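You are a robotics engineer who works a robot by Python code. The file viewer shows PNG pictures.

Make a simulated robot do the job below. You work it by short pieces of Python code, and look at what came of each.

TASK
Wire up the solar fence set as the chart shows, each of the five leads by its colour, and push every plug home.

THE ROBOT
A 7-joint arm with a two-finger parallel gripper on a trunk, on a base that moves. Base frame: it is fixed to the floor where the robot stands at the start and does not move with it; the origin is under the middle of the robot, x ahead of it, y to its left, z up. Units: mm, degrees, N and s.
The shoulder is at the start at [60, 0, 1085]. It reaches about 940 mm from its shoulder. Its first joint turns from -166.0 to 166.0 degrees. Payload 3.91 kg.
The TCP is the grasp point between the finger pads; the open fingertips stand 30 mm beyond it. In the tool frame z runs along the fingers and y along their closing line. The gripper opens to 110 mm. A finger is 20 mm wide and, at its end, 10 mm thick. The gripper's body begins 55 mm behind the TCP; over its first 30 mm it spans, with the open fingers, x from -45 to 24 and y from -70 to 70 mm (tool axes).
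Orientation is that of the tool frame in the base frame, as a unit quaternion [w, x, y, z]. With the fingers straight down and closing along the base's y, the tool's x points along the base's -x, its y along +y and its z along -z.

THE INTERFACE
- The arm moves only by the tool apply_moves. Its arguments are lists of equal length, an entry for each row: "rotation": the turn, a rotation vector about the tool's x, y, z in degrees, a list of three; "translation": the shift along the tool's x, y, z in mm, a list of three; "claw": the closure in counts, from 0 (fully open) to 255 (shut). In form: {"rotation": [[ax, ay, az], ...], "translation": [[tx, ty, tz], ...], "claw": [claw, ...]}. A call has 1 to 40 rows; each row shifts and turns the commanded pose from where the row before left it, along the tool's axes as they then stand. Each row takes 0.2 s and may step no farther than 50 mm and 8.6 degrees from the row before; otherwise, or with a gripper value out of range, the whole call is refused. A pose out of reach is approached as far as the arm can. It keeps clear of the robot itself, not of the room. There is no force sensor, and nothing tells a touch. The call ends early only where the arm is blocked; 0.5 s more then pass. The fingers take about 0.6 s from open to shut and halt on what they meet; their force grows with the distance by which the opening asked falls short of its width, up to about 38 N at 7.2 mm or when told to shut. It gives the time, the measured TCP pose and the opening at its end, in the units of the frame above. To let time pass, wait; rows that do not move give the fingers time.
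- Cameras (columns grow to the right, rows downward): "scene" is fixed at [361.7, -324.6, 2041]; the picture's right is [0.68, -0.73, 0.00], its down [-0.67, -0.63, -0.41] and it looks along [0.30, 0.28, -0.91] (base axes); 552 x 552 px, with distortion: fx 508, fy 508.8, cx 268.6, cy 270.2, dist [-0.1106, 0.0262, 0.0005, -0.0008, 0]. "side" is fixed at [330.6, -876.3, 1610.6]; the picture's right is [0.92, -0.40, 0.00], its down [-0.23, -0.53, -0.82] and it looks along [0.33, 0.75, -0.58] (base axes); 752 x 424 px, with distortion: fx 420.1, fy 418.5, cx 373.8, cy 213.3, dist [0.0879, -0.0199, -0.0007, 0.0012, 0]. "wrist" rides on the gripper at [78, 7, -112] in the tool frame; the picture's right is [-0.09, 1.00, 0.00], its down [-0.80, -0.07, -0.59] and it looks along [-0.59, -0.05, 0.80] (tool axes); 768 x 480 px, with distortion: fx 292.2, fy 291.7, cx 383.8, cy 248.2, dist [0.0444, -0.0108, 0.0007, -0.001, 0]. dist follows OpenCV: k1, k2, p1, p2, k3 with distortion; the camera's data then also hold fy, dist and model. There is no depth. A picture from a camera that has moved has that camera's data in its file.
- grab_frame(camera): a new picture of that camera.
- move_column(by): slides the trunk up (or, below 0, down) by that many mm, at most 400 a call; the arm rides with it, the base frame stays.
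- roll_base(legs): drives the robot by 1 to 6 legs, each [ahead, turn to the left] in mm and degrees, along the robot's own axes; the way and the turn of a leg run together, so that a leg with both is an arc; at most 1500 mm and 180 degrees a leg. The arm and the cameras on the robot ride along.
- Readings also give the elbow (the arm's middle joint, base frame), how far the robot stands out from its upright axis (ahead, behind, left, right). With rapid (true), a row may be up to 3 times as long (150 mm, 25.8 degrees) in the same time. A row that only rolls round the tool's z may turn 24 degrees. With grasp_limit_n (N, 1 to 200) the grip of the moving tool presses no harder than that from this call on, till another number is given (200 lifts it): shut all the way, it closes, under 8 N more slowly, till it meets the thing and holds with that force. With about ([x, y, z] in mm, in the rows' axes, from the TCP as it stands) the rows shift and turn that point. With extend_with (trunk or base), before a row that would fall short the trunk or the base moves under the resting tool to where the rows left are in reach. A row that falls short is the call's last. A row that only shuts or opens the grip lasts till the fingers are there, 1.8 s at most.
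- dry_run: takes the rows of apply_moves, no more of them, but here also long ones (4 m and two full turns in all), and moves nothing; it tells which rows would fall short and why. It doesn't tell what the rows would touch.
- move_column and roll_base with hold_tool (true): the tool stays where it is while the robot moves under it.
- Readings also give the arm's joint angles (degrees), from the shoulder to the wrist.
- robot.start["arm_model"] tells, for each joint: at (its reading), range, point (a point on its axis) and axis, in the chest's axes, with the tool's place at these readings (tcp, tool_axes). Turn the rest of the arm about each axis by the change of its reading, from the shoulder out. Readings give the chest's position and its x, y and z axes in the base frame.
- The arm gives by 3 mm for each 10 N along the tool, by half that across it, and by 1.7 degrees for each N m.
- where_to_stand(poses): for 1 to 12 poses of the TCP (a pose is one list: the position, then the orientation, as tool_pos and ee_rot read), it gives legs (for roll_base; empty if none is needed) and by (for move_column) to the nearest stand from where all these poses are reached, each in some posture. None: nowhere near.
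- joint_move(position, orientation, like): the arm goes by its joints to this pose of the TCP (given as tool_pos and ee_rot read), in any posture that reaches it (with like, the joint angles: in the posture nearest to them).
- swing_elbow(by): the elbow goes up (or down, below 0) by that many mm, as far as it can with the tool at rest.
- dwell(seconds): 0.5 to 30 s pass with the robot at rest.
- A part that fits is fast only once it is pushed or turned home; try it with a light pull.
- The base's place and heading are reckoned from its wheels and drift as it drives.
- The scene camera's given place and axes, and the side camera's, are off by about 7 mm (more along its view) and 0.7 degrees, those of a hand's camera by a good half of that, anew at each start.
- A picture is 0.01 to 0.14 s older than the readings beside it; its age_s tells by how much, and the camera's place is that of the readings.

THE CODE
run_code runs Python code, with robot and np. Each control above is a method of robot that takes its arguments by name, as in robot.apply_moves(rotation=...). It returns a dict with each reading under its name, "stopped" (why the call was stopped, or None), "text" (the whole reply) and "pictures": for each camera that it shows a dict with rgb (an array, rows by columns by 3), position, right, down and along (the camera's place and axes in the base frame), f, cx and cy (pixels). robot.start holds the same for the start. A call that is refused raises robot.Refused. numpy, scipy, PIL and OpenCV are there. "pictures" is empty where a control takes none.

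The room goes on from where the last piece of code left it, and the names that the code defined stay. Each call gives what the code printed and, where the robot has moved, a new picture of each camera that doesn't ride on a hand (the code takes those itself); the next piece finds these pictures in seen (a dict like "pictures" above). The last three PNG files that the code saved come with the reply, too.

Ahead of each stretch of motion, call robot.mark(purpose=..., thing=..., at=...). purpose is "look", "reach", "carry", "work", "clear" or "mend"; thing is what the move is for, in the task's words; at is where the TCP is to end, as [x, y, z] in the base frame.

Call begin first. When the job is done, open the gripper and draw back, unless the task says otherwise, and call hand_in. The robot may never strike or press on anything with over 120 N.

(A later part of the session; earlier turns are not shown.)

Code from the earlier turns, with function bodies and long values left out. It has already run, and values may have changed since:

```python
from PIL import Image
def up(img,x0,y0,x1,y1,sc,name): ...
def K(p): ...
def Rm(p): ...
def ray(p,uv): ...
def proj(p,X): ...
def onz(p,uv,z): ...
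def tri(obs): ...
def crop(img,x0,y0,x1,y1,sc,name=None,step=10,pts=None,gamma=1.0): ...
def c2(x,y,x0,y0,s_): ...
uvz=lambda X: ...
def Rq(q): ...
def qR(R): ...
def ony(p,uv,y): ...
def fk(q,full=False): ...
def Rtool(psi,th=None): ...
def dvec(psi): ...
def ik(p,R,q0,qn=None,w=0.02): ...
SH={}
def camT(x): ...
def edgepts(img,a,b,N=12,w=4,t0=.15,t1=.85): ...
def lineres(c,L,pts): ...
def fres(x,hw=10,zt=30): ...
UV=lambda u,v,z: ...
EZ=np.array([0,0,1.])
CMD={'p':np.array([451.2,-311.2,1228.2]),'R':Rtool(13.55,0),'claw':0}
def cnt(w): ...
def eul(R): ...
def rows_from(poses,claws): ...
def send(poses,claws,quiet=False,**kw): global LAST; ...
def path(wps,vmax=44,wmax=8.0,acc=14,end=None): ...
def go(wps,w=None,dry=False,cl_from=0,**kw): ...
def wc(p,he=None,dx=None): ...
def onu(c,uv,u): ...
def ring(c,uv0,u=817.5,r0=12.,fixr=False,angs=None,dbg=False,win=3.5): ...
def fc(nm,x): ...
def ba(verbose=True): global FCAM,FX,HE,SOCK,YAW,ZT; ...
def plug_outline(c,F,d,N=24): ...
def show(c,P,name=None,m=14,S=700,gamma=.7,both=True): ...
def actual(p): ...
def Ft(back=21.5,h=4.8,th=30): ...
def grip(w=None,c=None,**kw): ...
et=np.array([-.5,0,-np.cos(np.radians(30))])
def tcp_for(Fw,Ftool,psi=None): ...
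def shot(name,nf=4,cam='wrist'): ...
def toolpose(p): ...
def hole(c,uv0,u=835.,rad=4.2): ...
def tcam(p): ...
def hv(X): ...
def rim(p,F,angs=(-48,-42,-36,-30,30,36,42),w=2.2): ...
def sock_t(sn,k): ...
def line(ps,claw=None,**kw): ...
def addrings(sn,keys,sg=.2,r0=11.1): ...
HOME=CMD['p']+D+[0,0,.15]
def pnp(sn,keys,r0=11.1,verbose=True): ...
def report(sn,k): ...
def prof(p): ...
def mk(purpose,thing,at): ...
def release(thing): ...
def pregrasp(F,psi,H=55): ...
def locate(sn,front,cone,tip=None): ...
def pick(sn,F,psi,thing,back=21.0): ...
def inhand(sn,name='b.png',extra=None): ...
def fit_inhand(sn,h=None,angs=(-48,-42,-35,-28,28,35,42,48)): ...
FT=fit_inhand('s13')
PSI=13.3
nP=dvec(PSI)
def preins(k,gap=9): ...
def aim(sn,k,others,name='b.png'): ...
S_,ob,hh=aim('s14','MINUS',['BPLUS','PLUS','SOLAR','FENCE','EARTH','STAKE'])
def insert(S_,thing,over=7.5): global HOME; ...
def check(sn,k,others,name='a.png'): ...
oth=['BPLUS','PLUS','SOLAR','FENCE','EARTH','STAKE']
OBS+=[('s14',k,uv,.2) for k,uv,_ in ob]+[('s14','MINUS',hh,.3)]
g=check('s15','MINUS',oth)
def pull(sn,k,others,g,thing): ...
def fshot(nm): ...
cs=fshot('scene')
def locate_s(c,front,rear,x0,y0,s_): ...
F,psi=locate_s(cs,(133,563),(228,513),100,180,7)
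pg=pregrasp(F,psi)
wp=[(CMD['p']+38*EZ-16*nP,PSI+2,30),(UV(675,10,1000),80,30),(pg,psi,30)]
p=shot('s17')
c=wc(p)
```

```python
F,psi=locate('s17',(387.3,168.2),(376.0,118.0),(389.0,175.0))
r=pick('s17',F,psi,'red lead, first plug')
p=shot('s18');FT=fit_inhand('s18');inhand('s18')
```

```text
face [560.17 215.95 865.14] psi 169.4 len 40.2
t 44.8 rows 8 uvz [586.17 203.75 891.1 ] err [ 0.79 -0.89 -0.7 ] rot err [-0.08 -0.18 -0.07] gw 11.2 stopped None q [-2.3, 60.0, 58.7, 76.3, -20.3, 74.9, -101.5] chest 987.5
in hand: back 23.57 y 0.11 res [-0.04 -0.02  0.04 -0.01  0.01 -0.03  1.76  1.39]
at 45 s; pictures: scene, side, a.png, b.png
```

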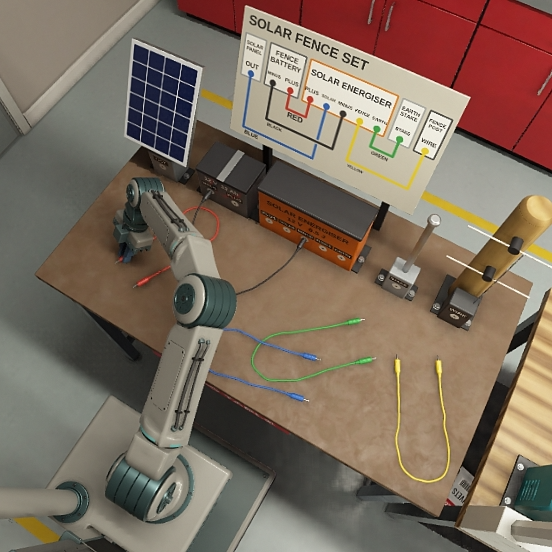

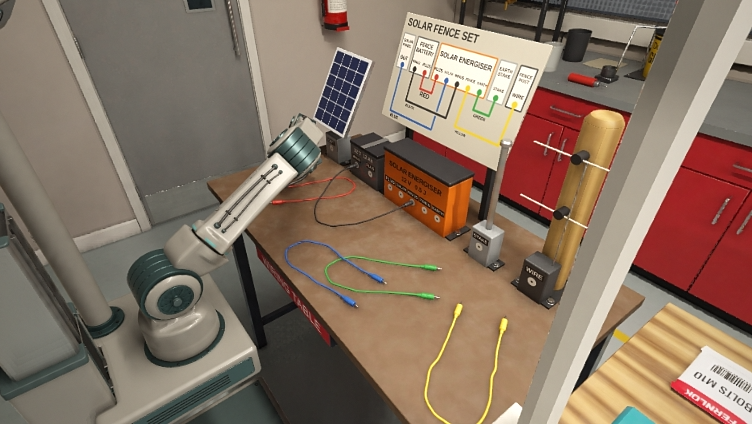

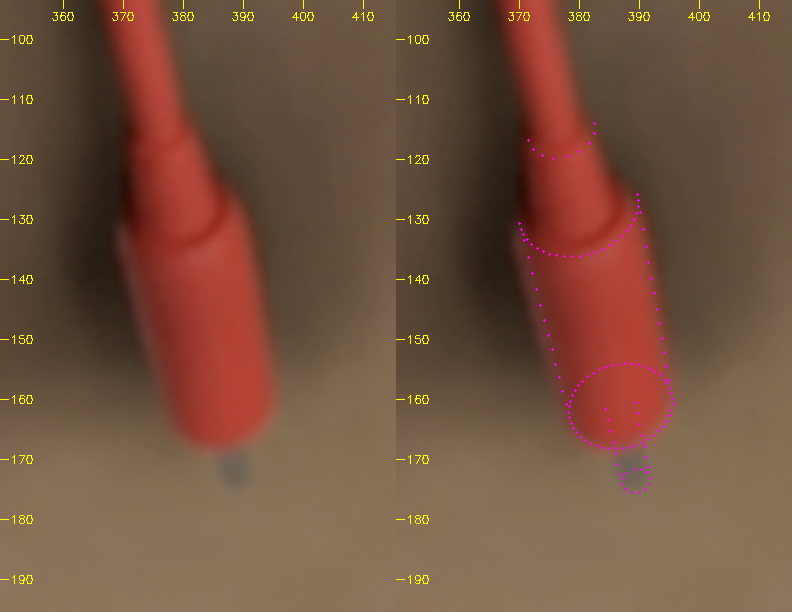

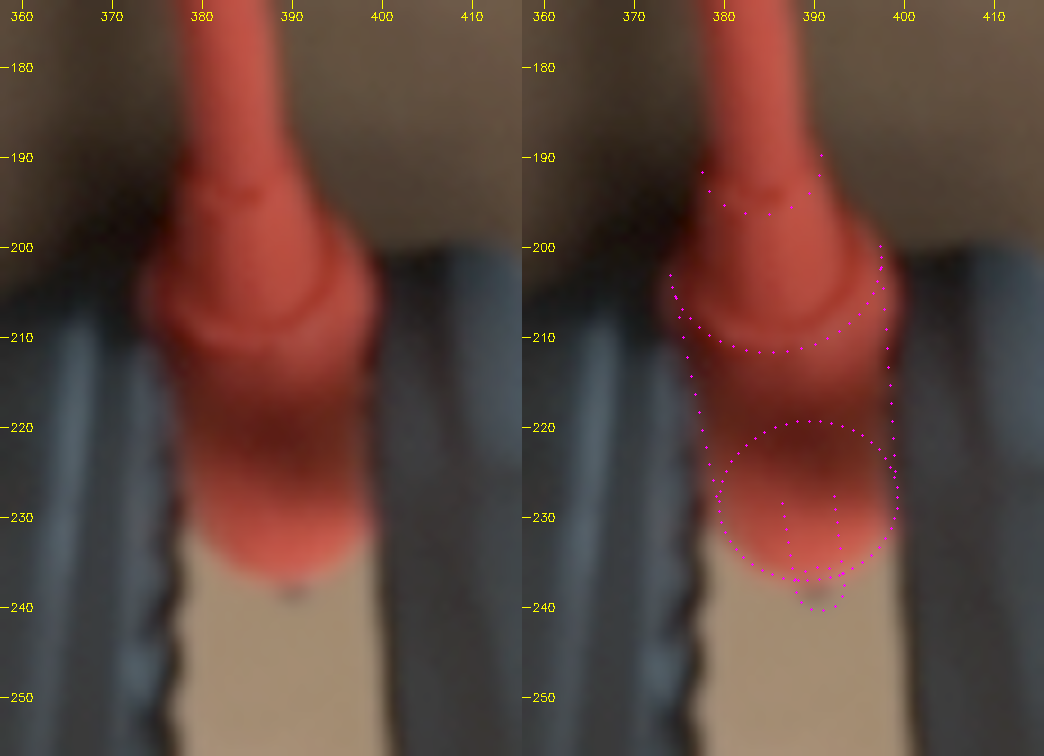

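```python
OFFW=UV(-.8,-1.5,-.2)
pre=preins('PLUS')
print(CMD['psi'])
wp=[(UV(570,208,935),160,30),(UV(575,130,1000),100,30),(UV(690,-45,975),35,30),(pre,PSI,30)]
go(wp,dry=True)
mk('carry','red lead to energiser PLUS',pre)
r=go(wp,end=8)
oth=['BPLUS','SOLAR','FENCE','EARTH']
S_,ob,hh=aim('s19','PLUS',oth)
crop(SH['s19']['rgb'],0,0,768,480,2,'c.png',step=50);
```

```text
169.37565519840544
23 every row is in reach
t 50.1 rows 24 uvz [786.04 -75.03 936.7 ] err [ 1.63 -1.17 -0.91] rot err [-0.45 -0.06 -0.1 ] gw 11.8 stopped None q [-9.2, 30.7, 2.7, 95.9, -17.9, 25.1, 25.7] chest 984.3
rings [('BPLUS', np.float64(11.17)), ('SOLAR', np.float64(11.24)), ('FENCE', np.float64(11.25)), ('EARTH', np.float64(11.25))] res [-0.02  0.01  0.05 -0.04  0.02  0.03 -0.05 -0.01] dx [-0.26 -0.74  0.26 -0.02 -0.01 -0.05]
pred [391.27 242.72] hole [391.4  242.65] arc [391.11 242.99]
socket-plug [21.57 -0.04 -0.03] actual-cmd [ 0.59 -1.13 -0.24] eul [13.21 30.08 -0.53]
at 50 s; pictures: scene, side, b.png, c.png
```

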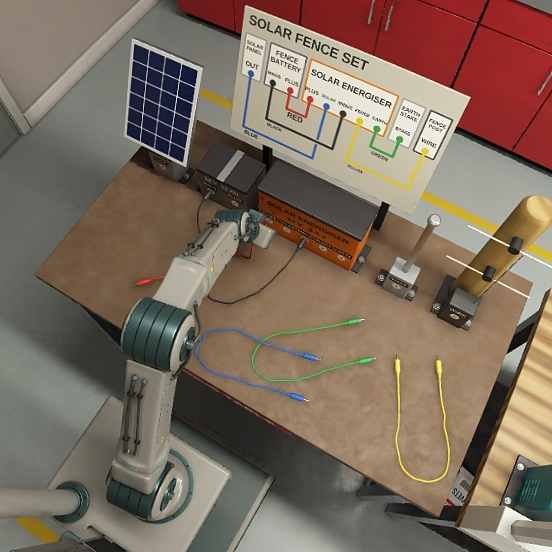

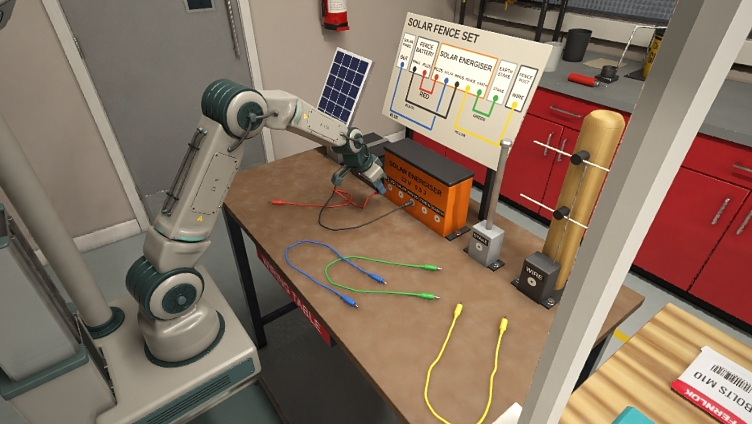

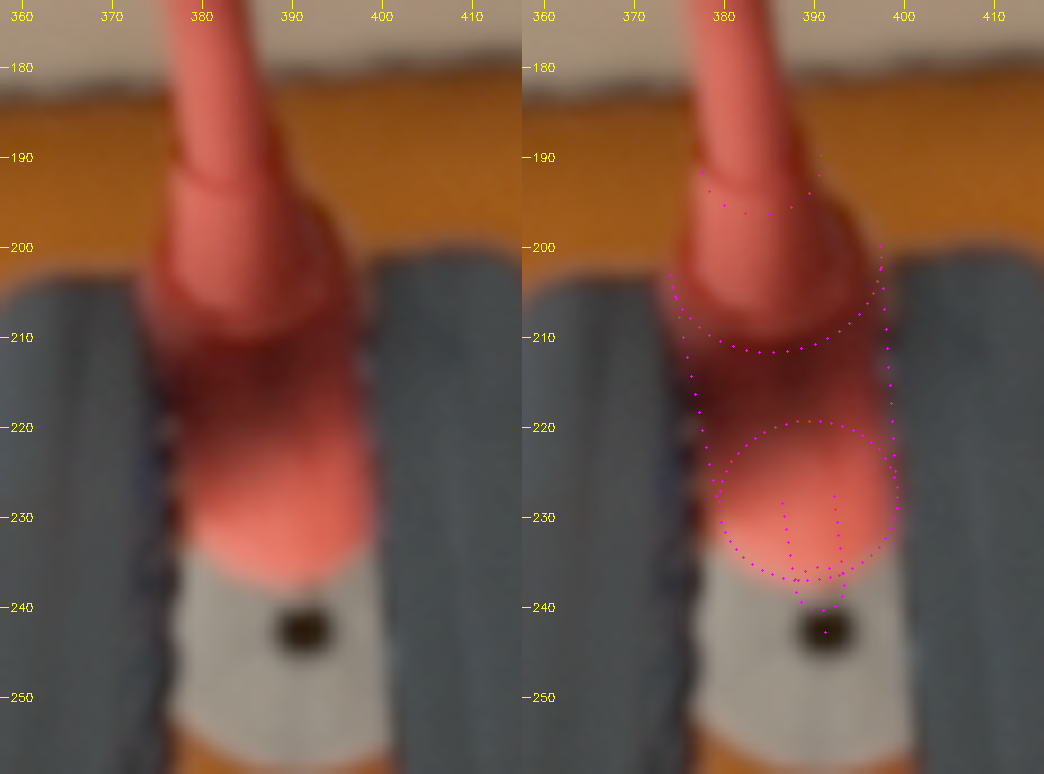

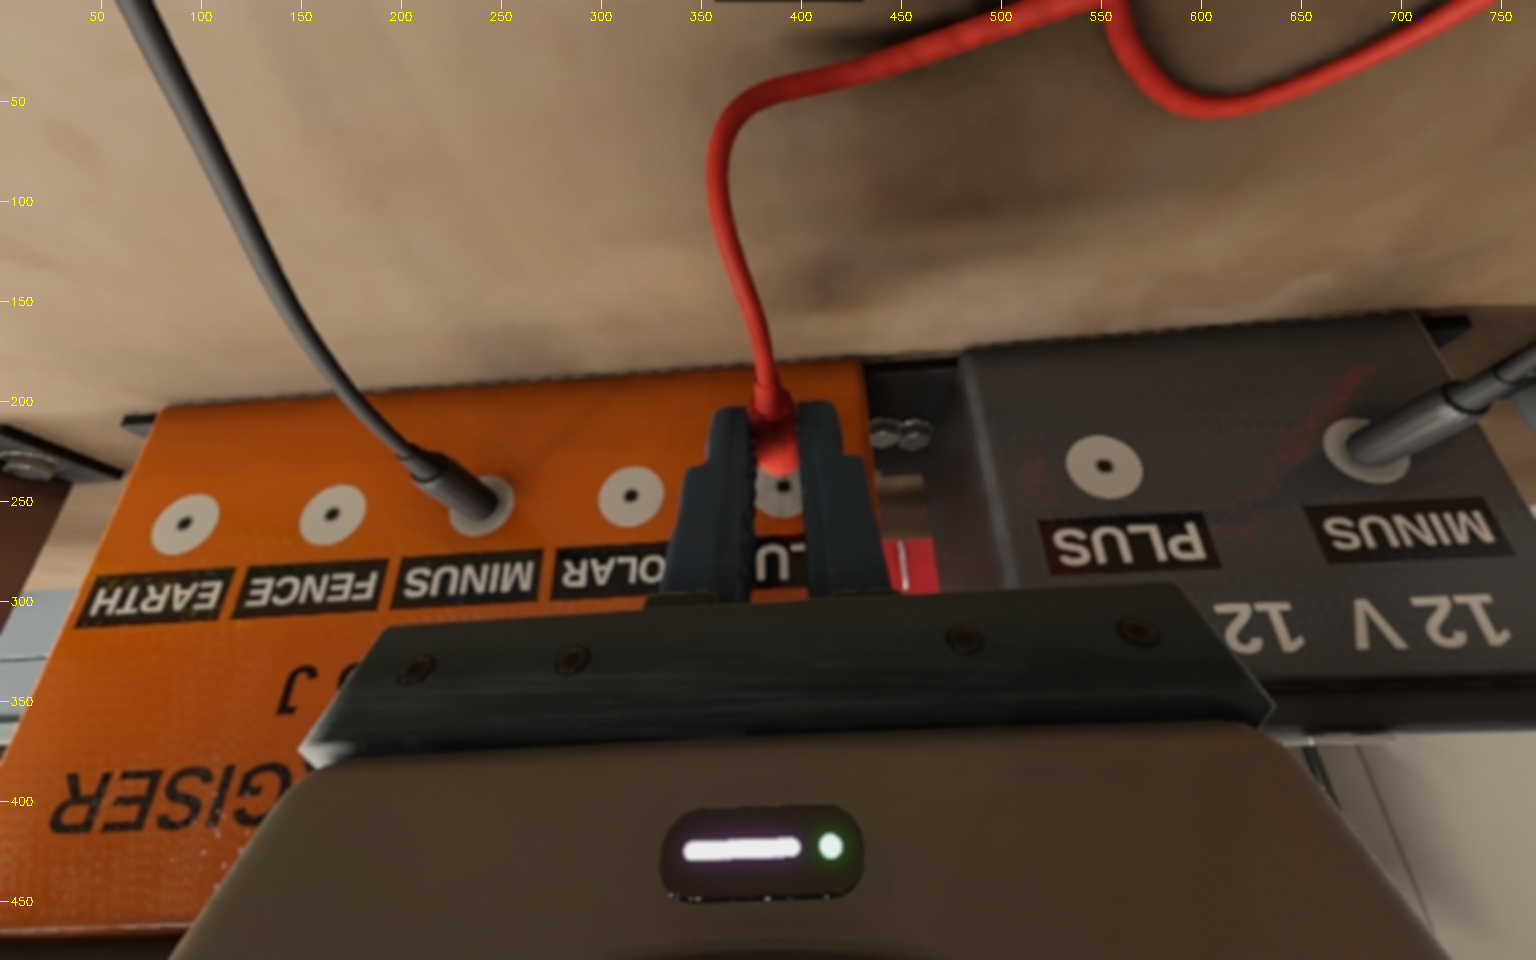

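```python
ims=[crop(SH[k]['rgb'],368,182,408,250,14,gamma=.7,step=5) for k in('s18','s19')]
Image.fromarray(np.hstack(ims)).save('a.png')
for k in('s18','s19'): print(rim(SH[k],FT,(-48,-42,-35,-28,-20,20,28,35,42,48)))
```

```text
[-0.03 -0.01  0.05 -0.01 -0.03 -0.    0.01 -0.03  1.75  1.38]
[0.38 0.45 0.5  0.42 0.37 0.27 0.25 0.19 0.23 1.35]
at 50 s; pictures: a.png
```

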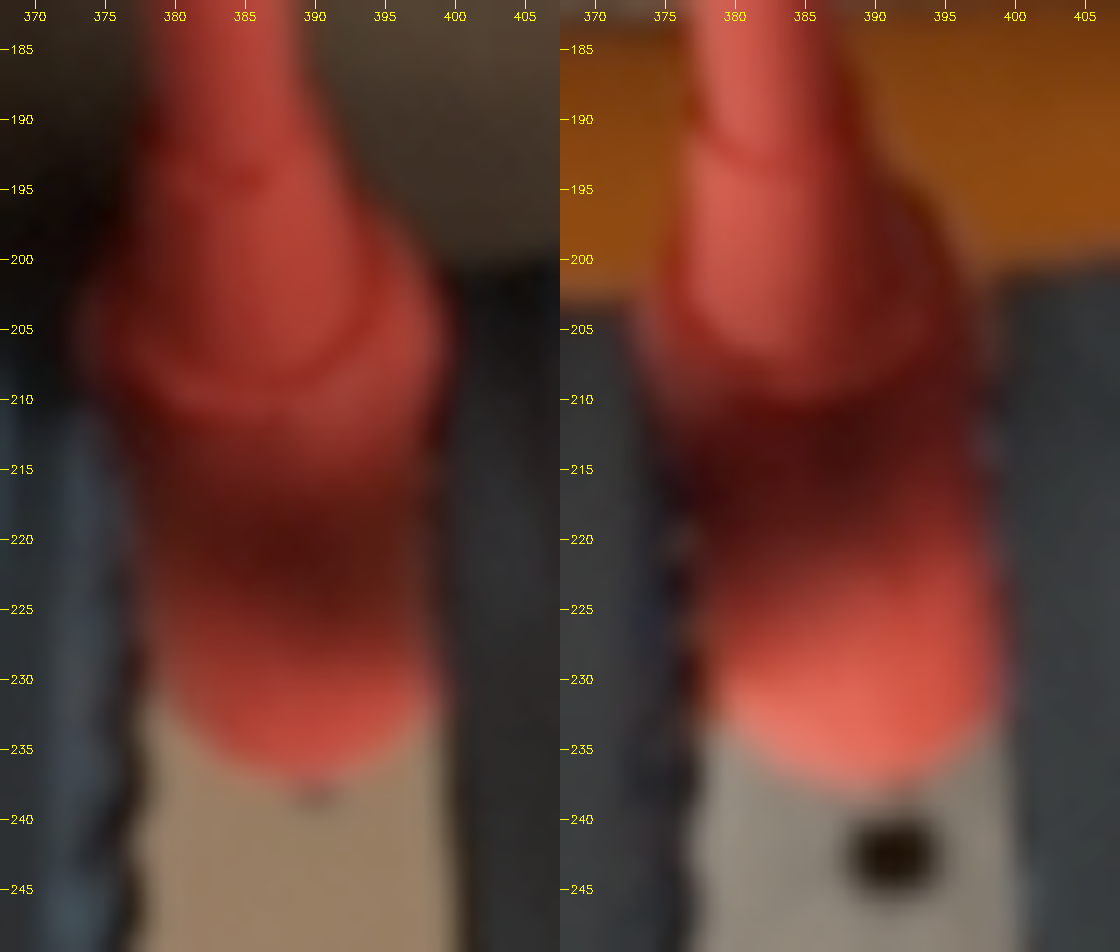

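```python
FT=FT+.55*et+[0,-.1,0]
OBS+=[('s19',k,uv,.2) for k,uv,_ in ob]+[('s19','PLUS',hh,.3)]
r=insert(S_,'red plug in energiser PLUS')
g=check('s20','PLUS',oth);print(rim(SH['s20'],FT,(-42,-35,-28,-20,0,20,28,35)))
```

```text
t 51.8 rows 7 uvz [808.79 -74.55 935.8 ] err [-4.7  -0.61 -1.23] rot err [-0.26  1.01 -0.33] gw 11.8 stopped None q [-7.6, 34.2, 4.3, 89.7, -16.5, 28.7, 23.5] chest 983.3
rings [('BPLUS', np.float64(11.15)), ('SOLAR', np.float64(11.25)), ('FENCE', np.float64(11.25)), ('EARTH', np.float64(11.25))] res [ 0.   -0.01  0.01  0.01  0.01  0.   -0.02 -0.01] dx [-3.24 -1.52  0.69 -0.01  0.   -0.03]
socket-plug [-0.36 -0.05 -0.06] actual-cmd [-6.15 -1.17  0.3 ] eul [13.07 29.2  -0.21]
[ 0.1   0.05 -0.13 -0.18 -0.17 -0.18 -0.04 -0.07]
at 52 s; pictures: scene, side, a.png
```

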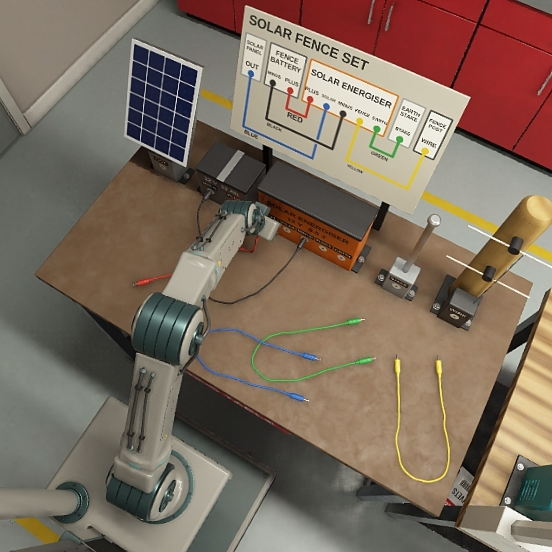

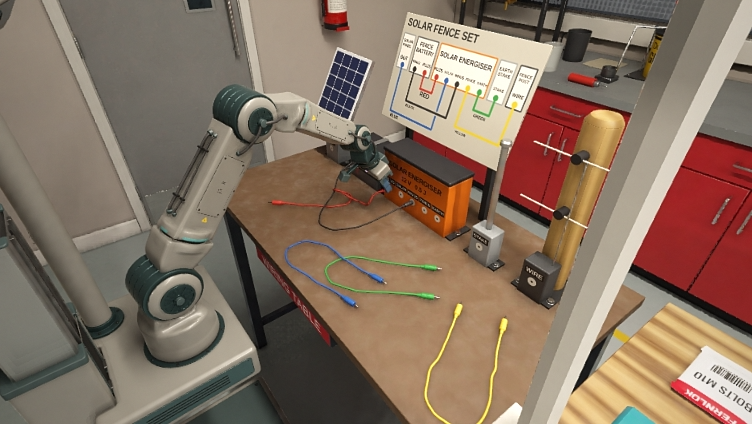

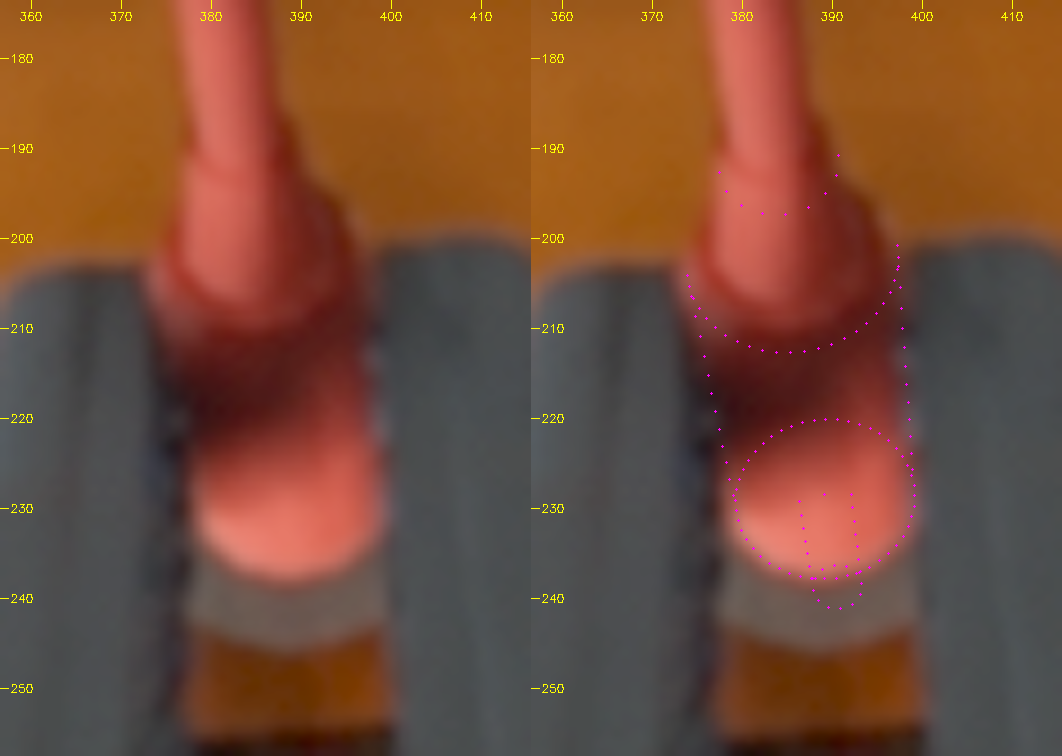

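```python
g2=pull('s21','PLUS',oth,g,'red plug in energiser PLUS')
ba(False)
cs=fshot('scene');crop(cs['rgb'],110,230,210,320,10,'b.png')
cd=fshot('side');crop(cd['rgb'],250,140,430,250,7,'c.png');
```

```text
t 52.4 rows 2 uvz [807.06 -74.03 936.7 ] err [ 2.72 -0.14 -0.33] rot err [-0.07 -0.11 -0.23] gw 11.8 stopped None q [-8.1, 33.3, 3.7, 91.3, -16.9, 26.6, 24.2] chest 983.8
rings [('BPLUS', np.float64(11.15)), ('SOLAR', np.float64(11.24)), ('FENCE', np.float64(11.24)), ('EARTH', np.float64(11.24))] res [-0.03  0.01  0.03 -0.01  0.04 -0.01 -0.05  0.01] dx [ 1.02 -0.95  0.03 -0.01 -0.   -0.06]
socket-plug [-0.23 -0.04  0.04] actual-cmd [ 2.38 -1.33 -0.34] eul [13.13 30.25 -0.04]
moved out by 0.13
at 52 s; pictures: scene, side, a.png, b.png, c.png
```

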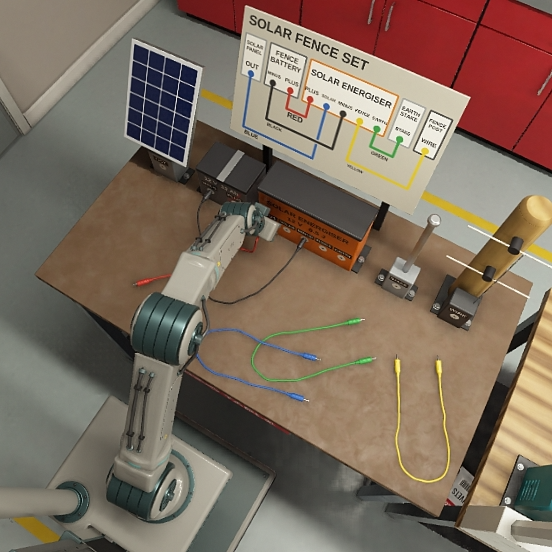

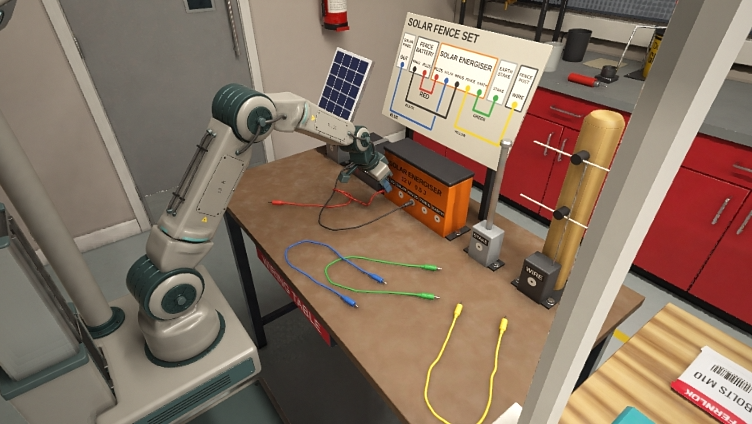

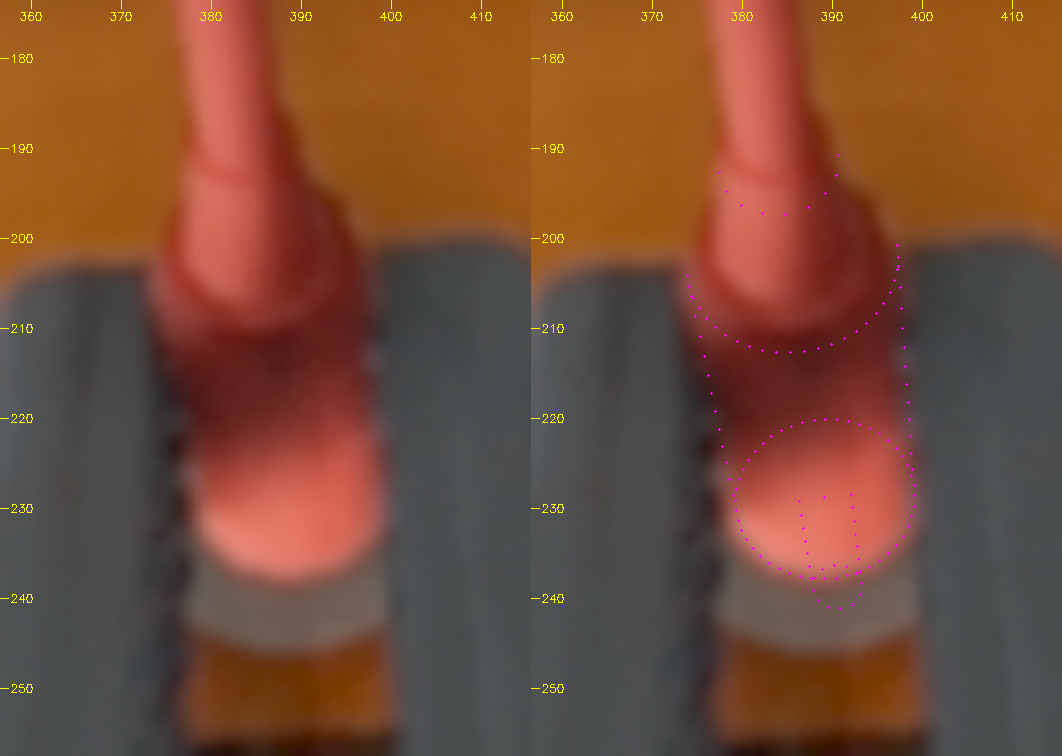

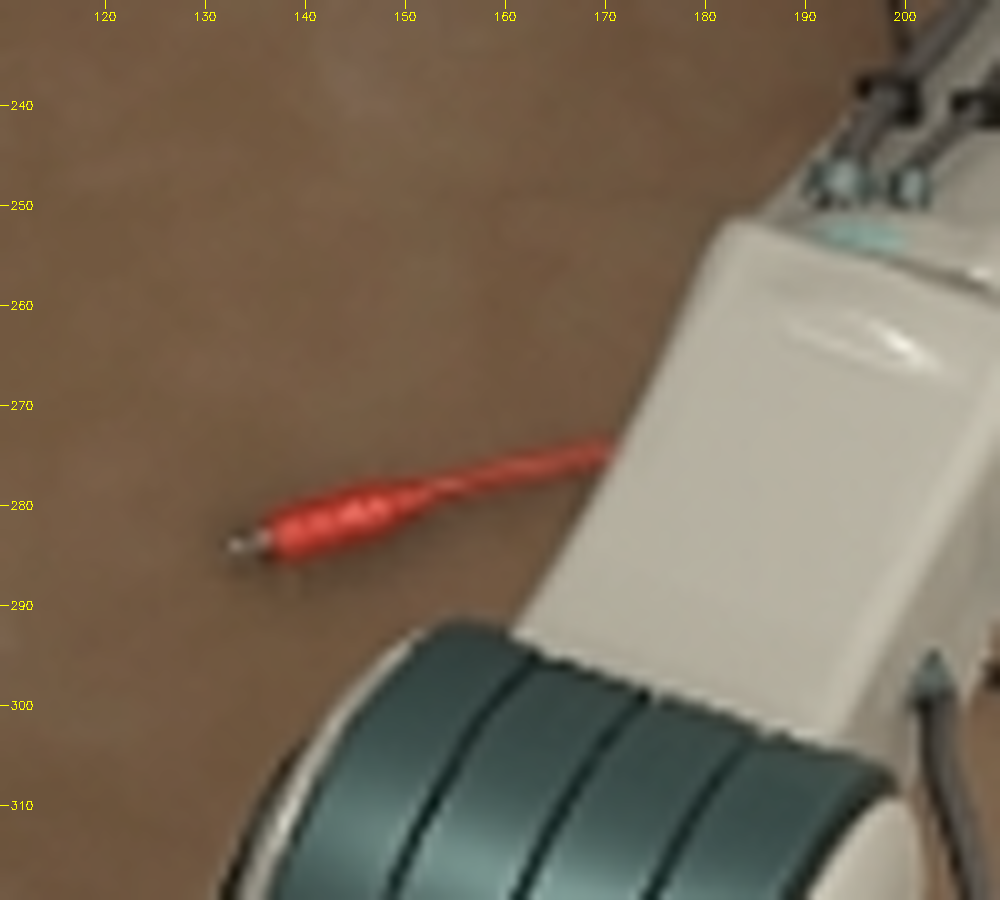

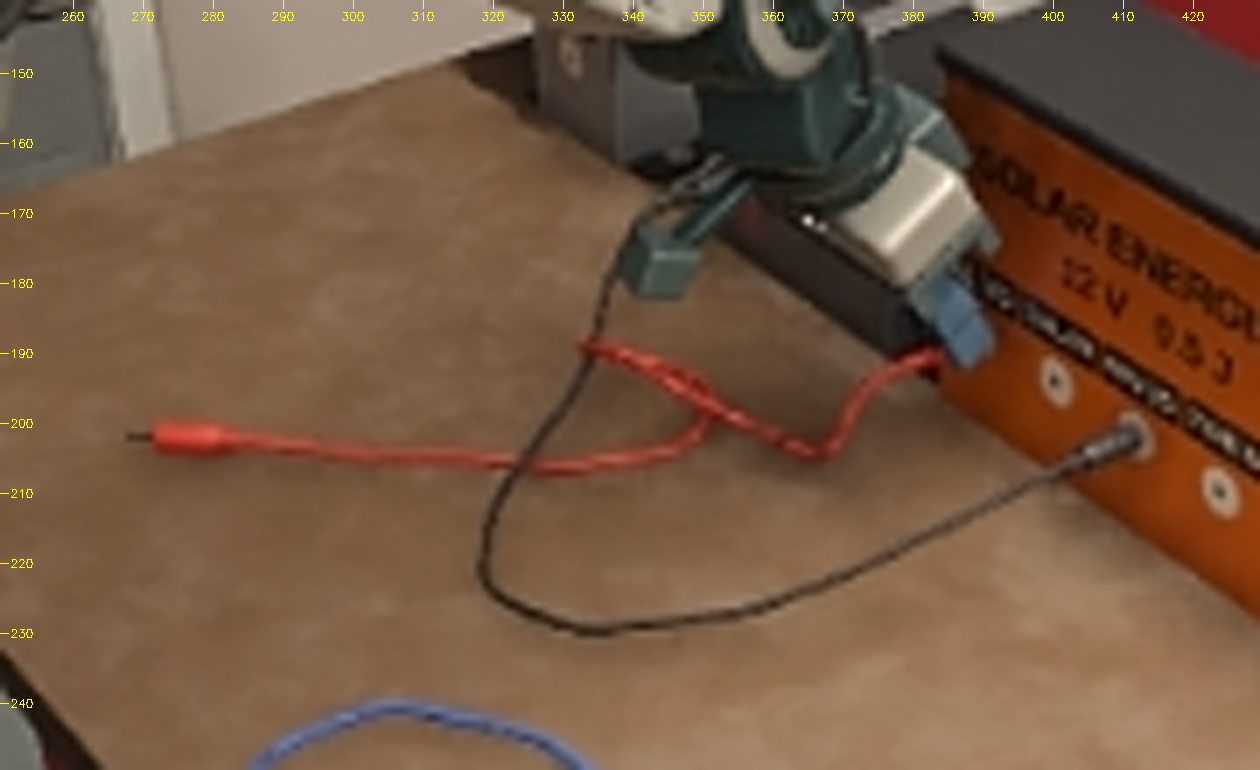

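```python
F,psi=locate_s(cs,(270,539),(420,498),110,230,10)
psi+=2
pg=pregrasp(F,psi)
wp=[(CMD['p']+38*EZ-16*nP,PSI+2,30),(UV(665,25,1000),80,30),(pg,psi,30)]
go(wp,dry=True)
release('red plug in energiser PLUS')
mk('reach','red lead, second plug',pg)
r=go(wp,end=9)
p=shot('s22');c=wc(p)
show(c,plug_outline(c,F,dvec(psi)),'a.png',m=25)
crop(p['rgb'],0,0,768,480,2,'b.png',step=50)
cs=fshot('scene');crop(cs['rgb'],110,160,330,340,6,'c.png');
```

```text
[534.03 135.19 865.09] 150.6 39.0
22 every row is in reach
t 57.8 rows 22 uvz [558.3  114.71 946.  ] err [ 0.24  0.39 -0.27] rot err [-0.07 -0.04 -0.  ] gw 31.5 stopped None q [17.7, 46.9, 65.8, 97.2, -13.5, 64.9, -91.9] chest 985.6
at 58 s; pictures: scene, side, a.png, b.png, c.png
```

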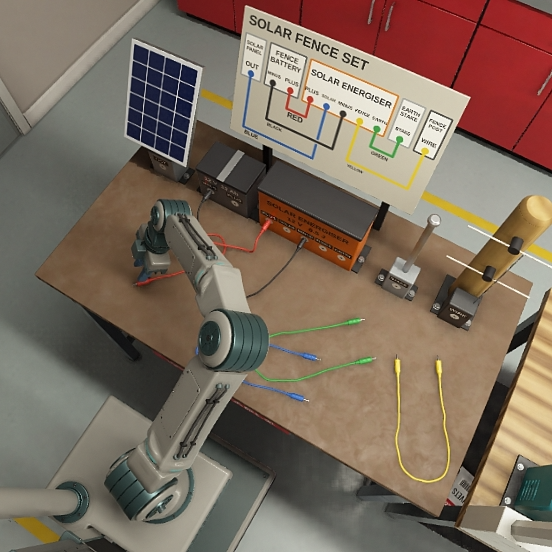

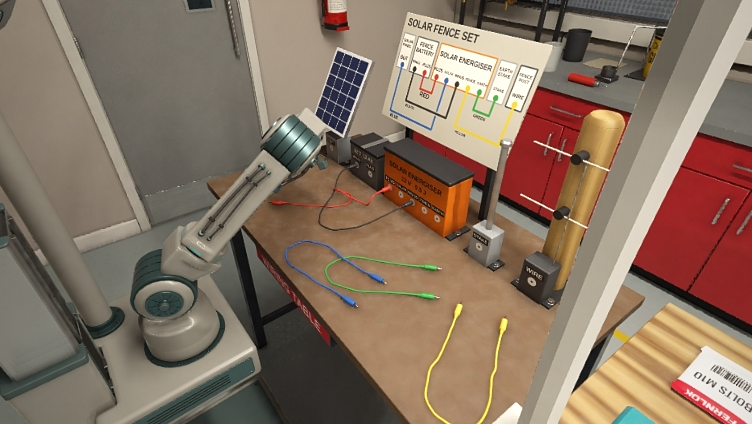

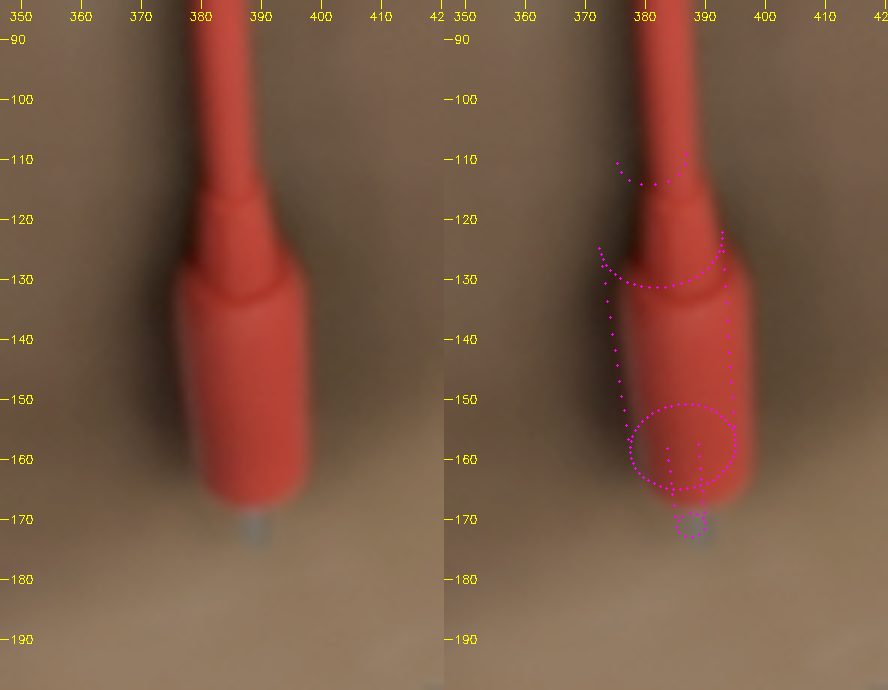

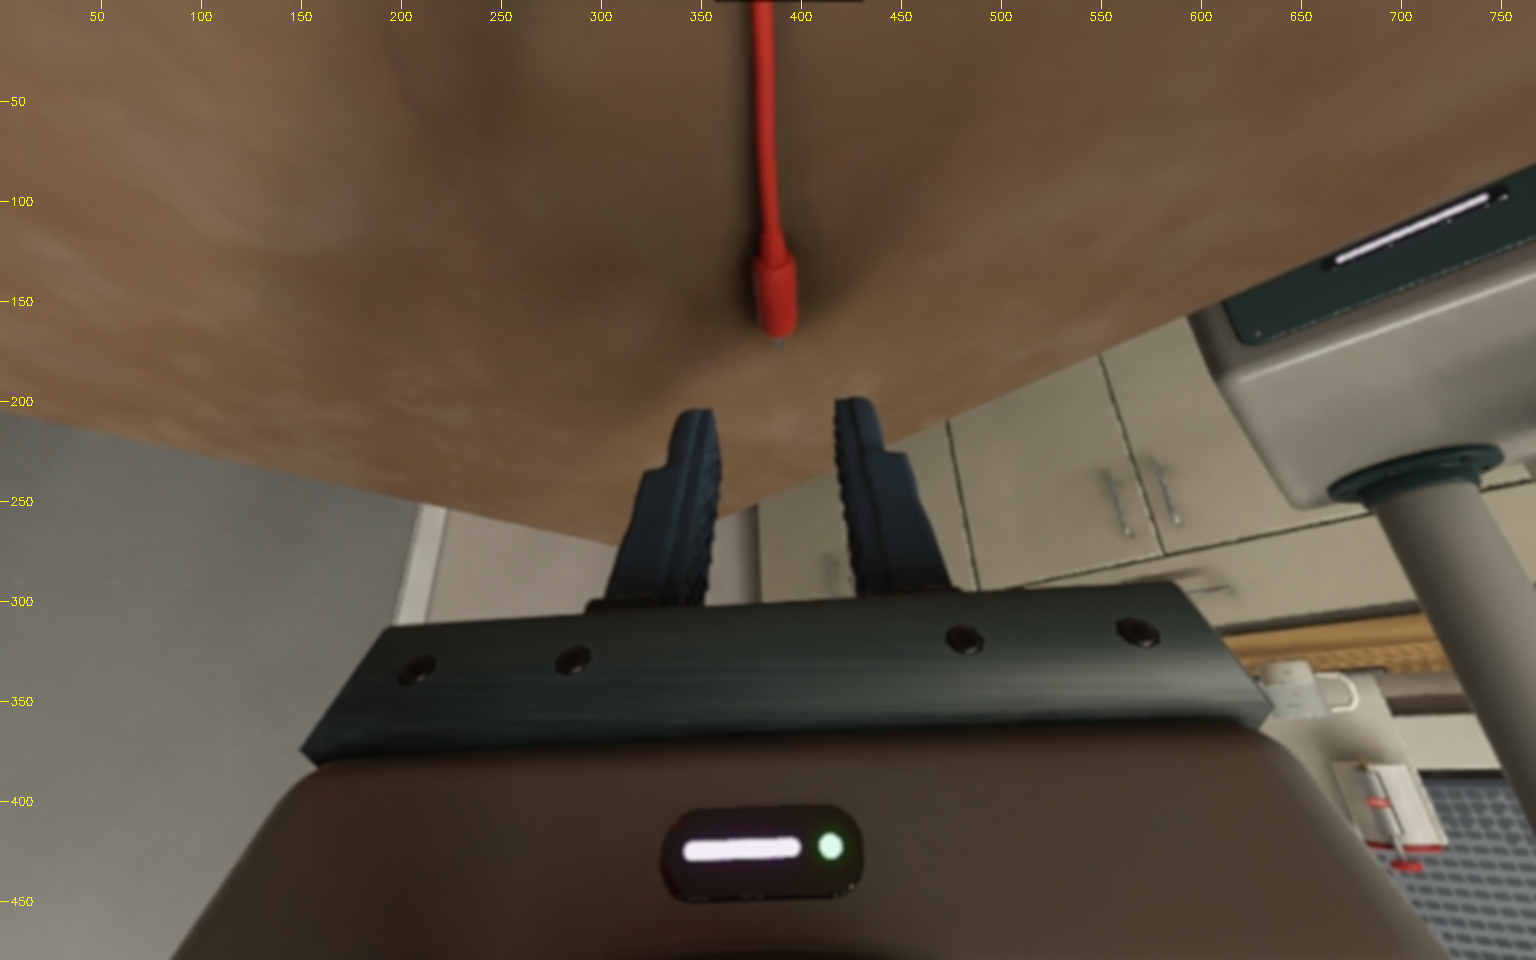

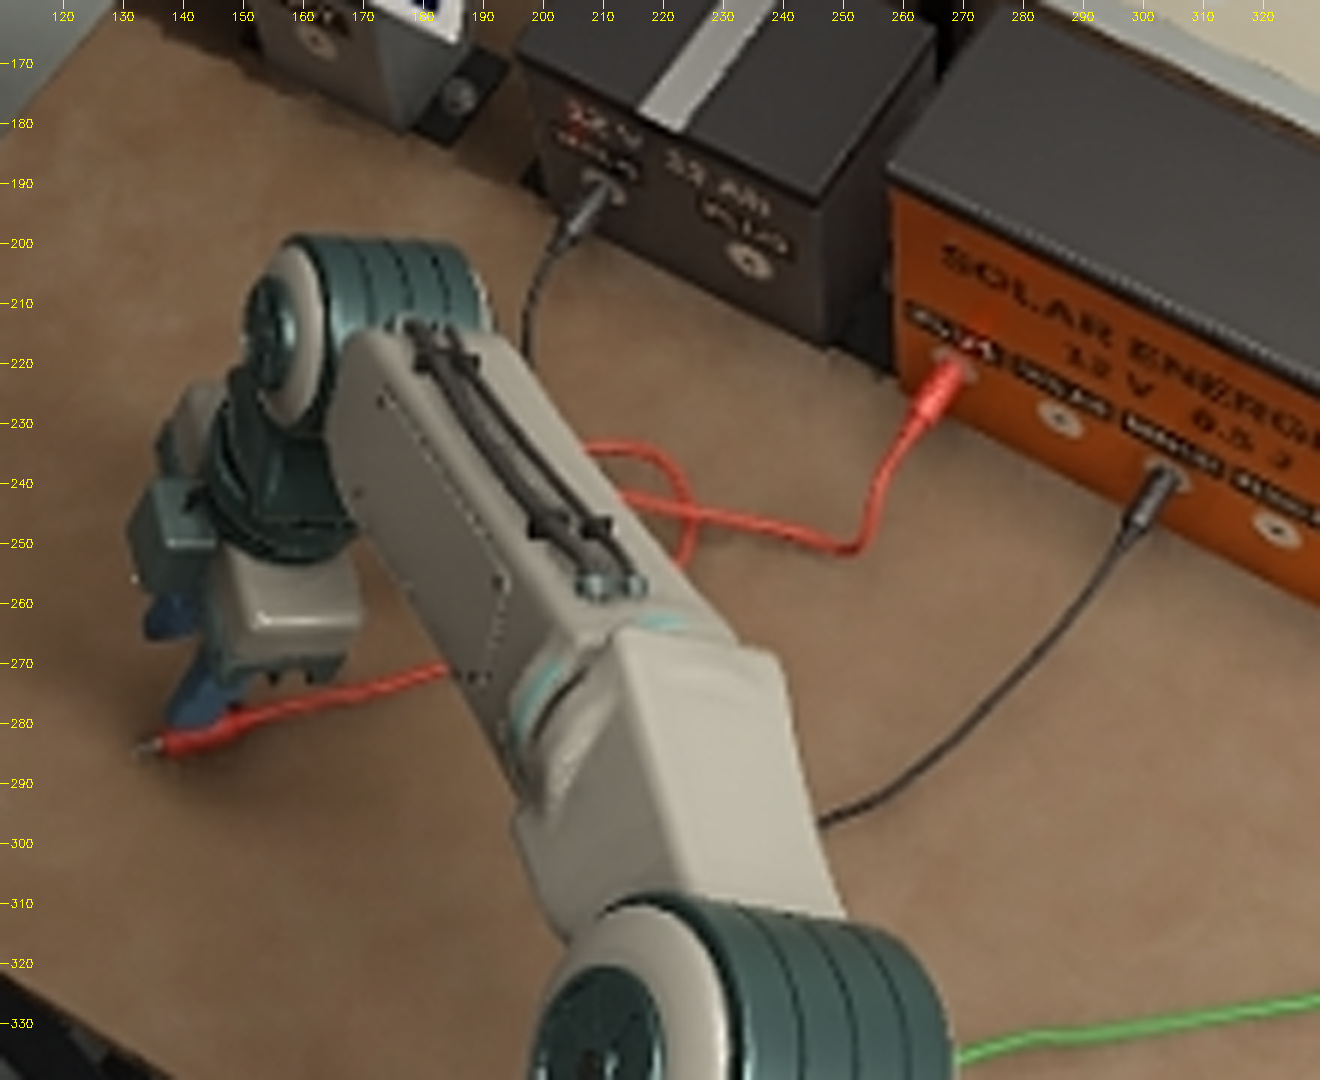

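```python
F,psi=locate('s22',(388.8,168.2),(384.6,117.6),(389.3,175.0))
r=pick('s22',F,psi,'red lead, second plug')
p=shot('s23');FT=fit_inhand('s23');inhand('s23')
```

```text
face [530.63 136.54 865.09] psi 151.9 len 39.9
t 59.7 rows 8 uvz [551.19 118.07 891.6 ] err [ 0.2   0.13 -0.2 ] rot err [ 0.03 -0.02  0.07] gw 11.4 stopped None q [16.0, 50.3, 62.2, 101.2, -16.2, 57.7, -91.7] chest 985.7
in hand: back 21.81 y -0.11 res [-0.   -0.02  0.01  0.03 -0.08  0.08 -0.02  1.73]
at 60 s; pictures: scene, side, a.png, b.png
```

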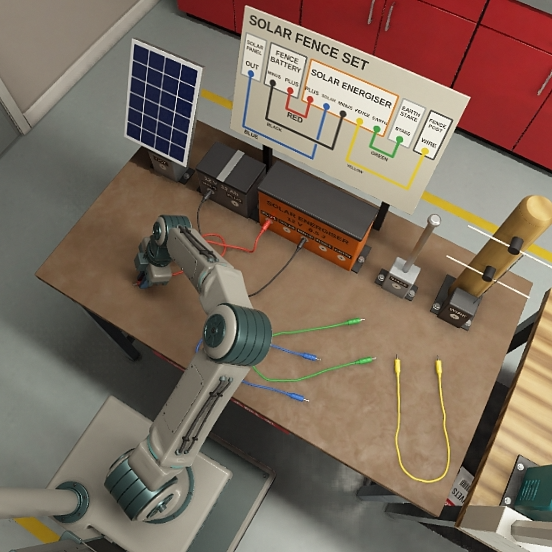

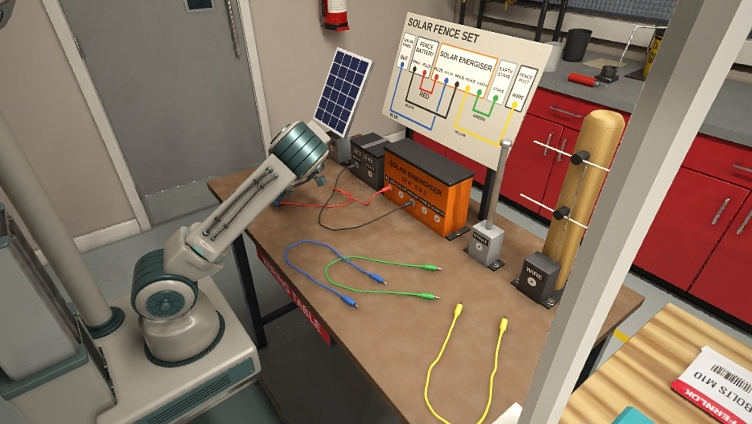

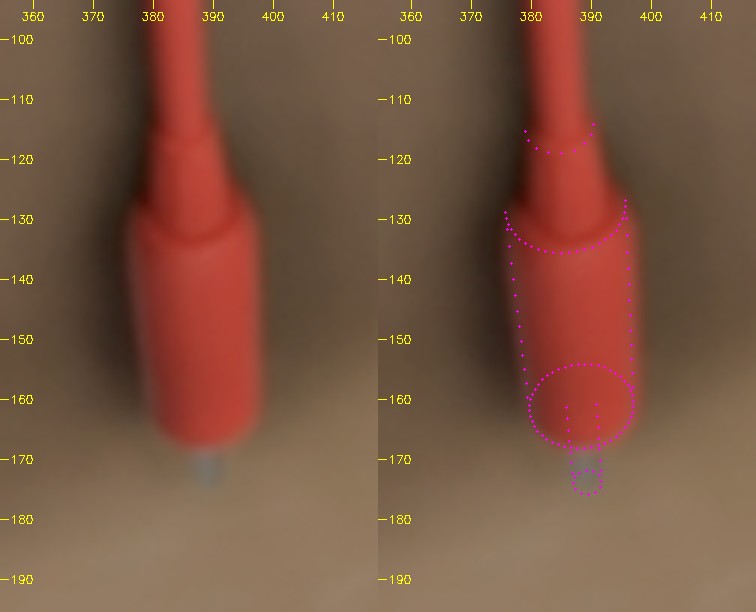

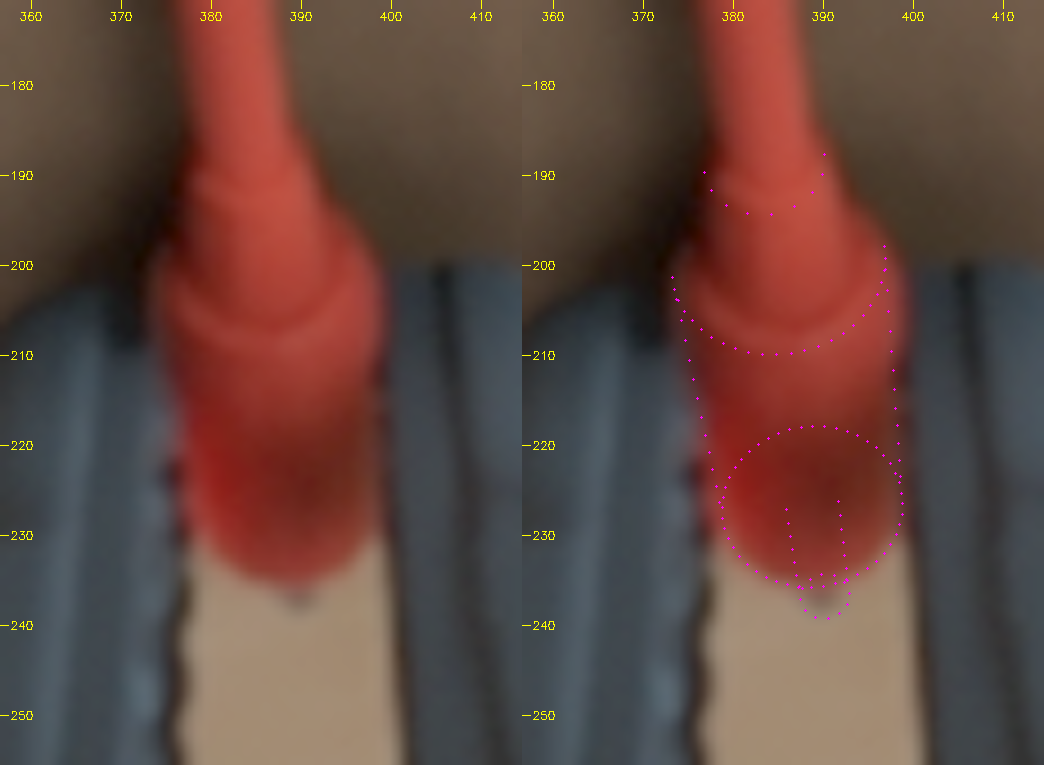

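```python
pre=preins('BPLUS')
wp=[(UV(515,165,915),148,30),(UV(485,225,950),118,30),(UV(570,175,985),62,30),(UV(700,55,962),24,30),(pre,PSI,30)]
go(wp,dry=True)
mk('carry','red lead to battery PLUS',pre)
r=go(wp,end=8)
oth=['OUT','SOLAR','FENCE']
S_,ob,hh=aim('s24','BPLUS',oth)
print(rim(SH['s24'],FT,(-42,-35,-28,-20,20,28,35,42)))
crop(SH['s24']['rgb'],0,0,768,480,2,'c.png',step=50);
```

```text
23 every row is in reach
t 64.9 rows 24 uvz [786.49  30.41 936.4 ] err [-0.11  1.1  -1.21] rot err [-0.39  0.04  0.15] gw 11.4 stopped None q [-23.6, 34.6, -2.8, 89.0, -19.1, 29.7, 36.0] chest 985.6
rings [('SOLAR', np.float64(11.24)), ('FENCE', np.float64(11.19))] res [ 0.01  0.04 -0.01 -0.04] dx [-1.19 -0.72 -0.14  0.02  0.01 -0.03]
pred [388.31 243.53] hole [388.85 243.28] arc [388.74 243.63]
socket-plug [23.74 -1.85  0.23] actual-cmd [-1.62  0.34 -0.61] eul [13.5  30.18 -0.38]
[0.27 0.3  0.32 0.23 0.19 0.21 0.19 0.13]
at 65 s; pictures: scene, side, b.png, c.png
```

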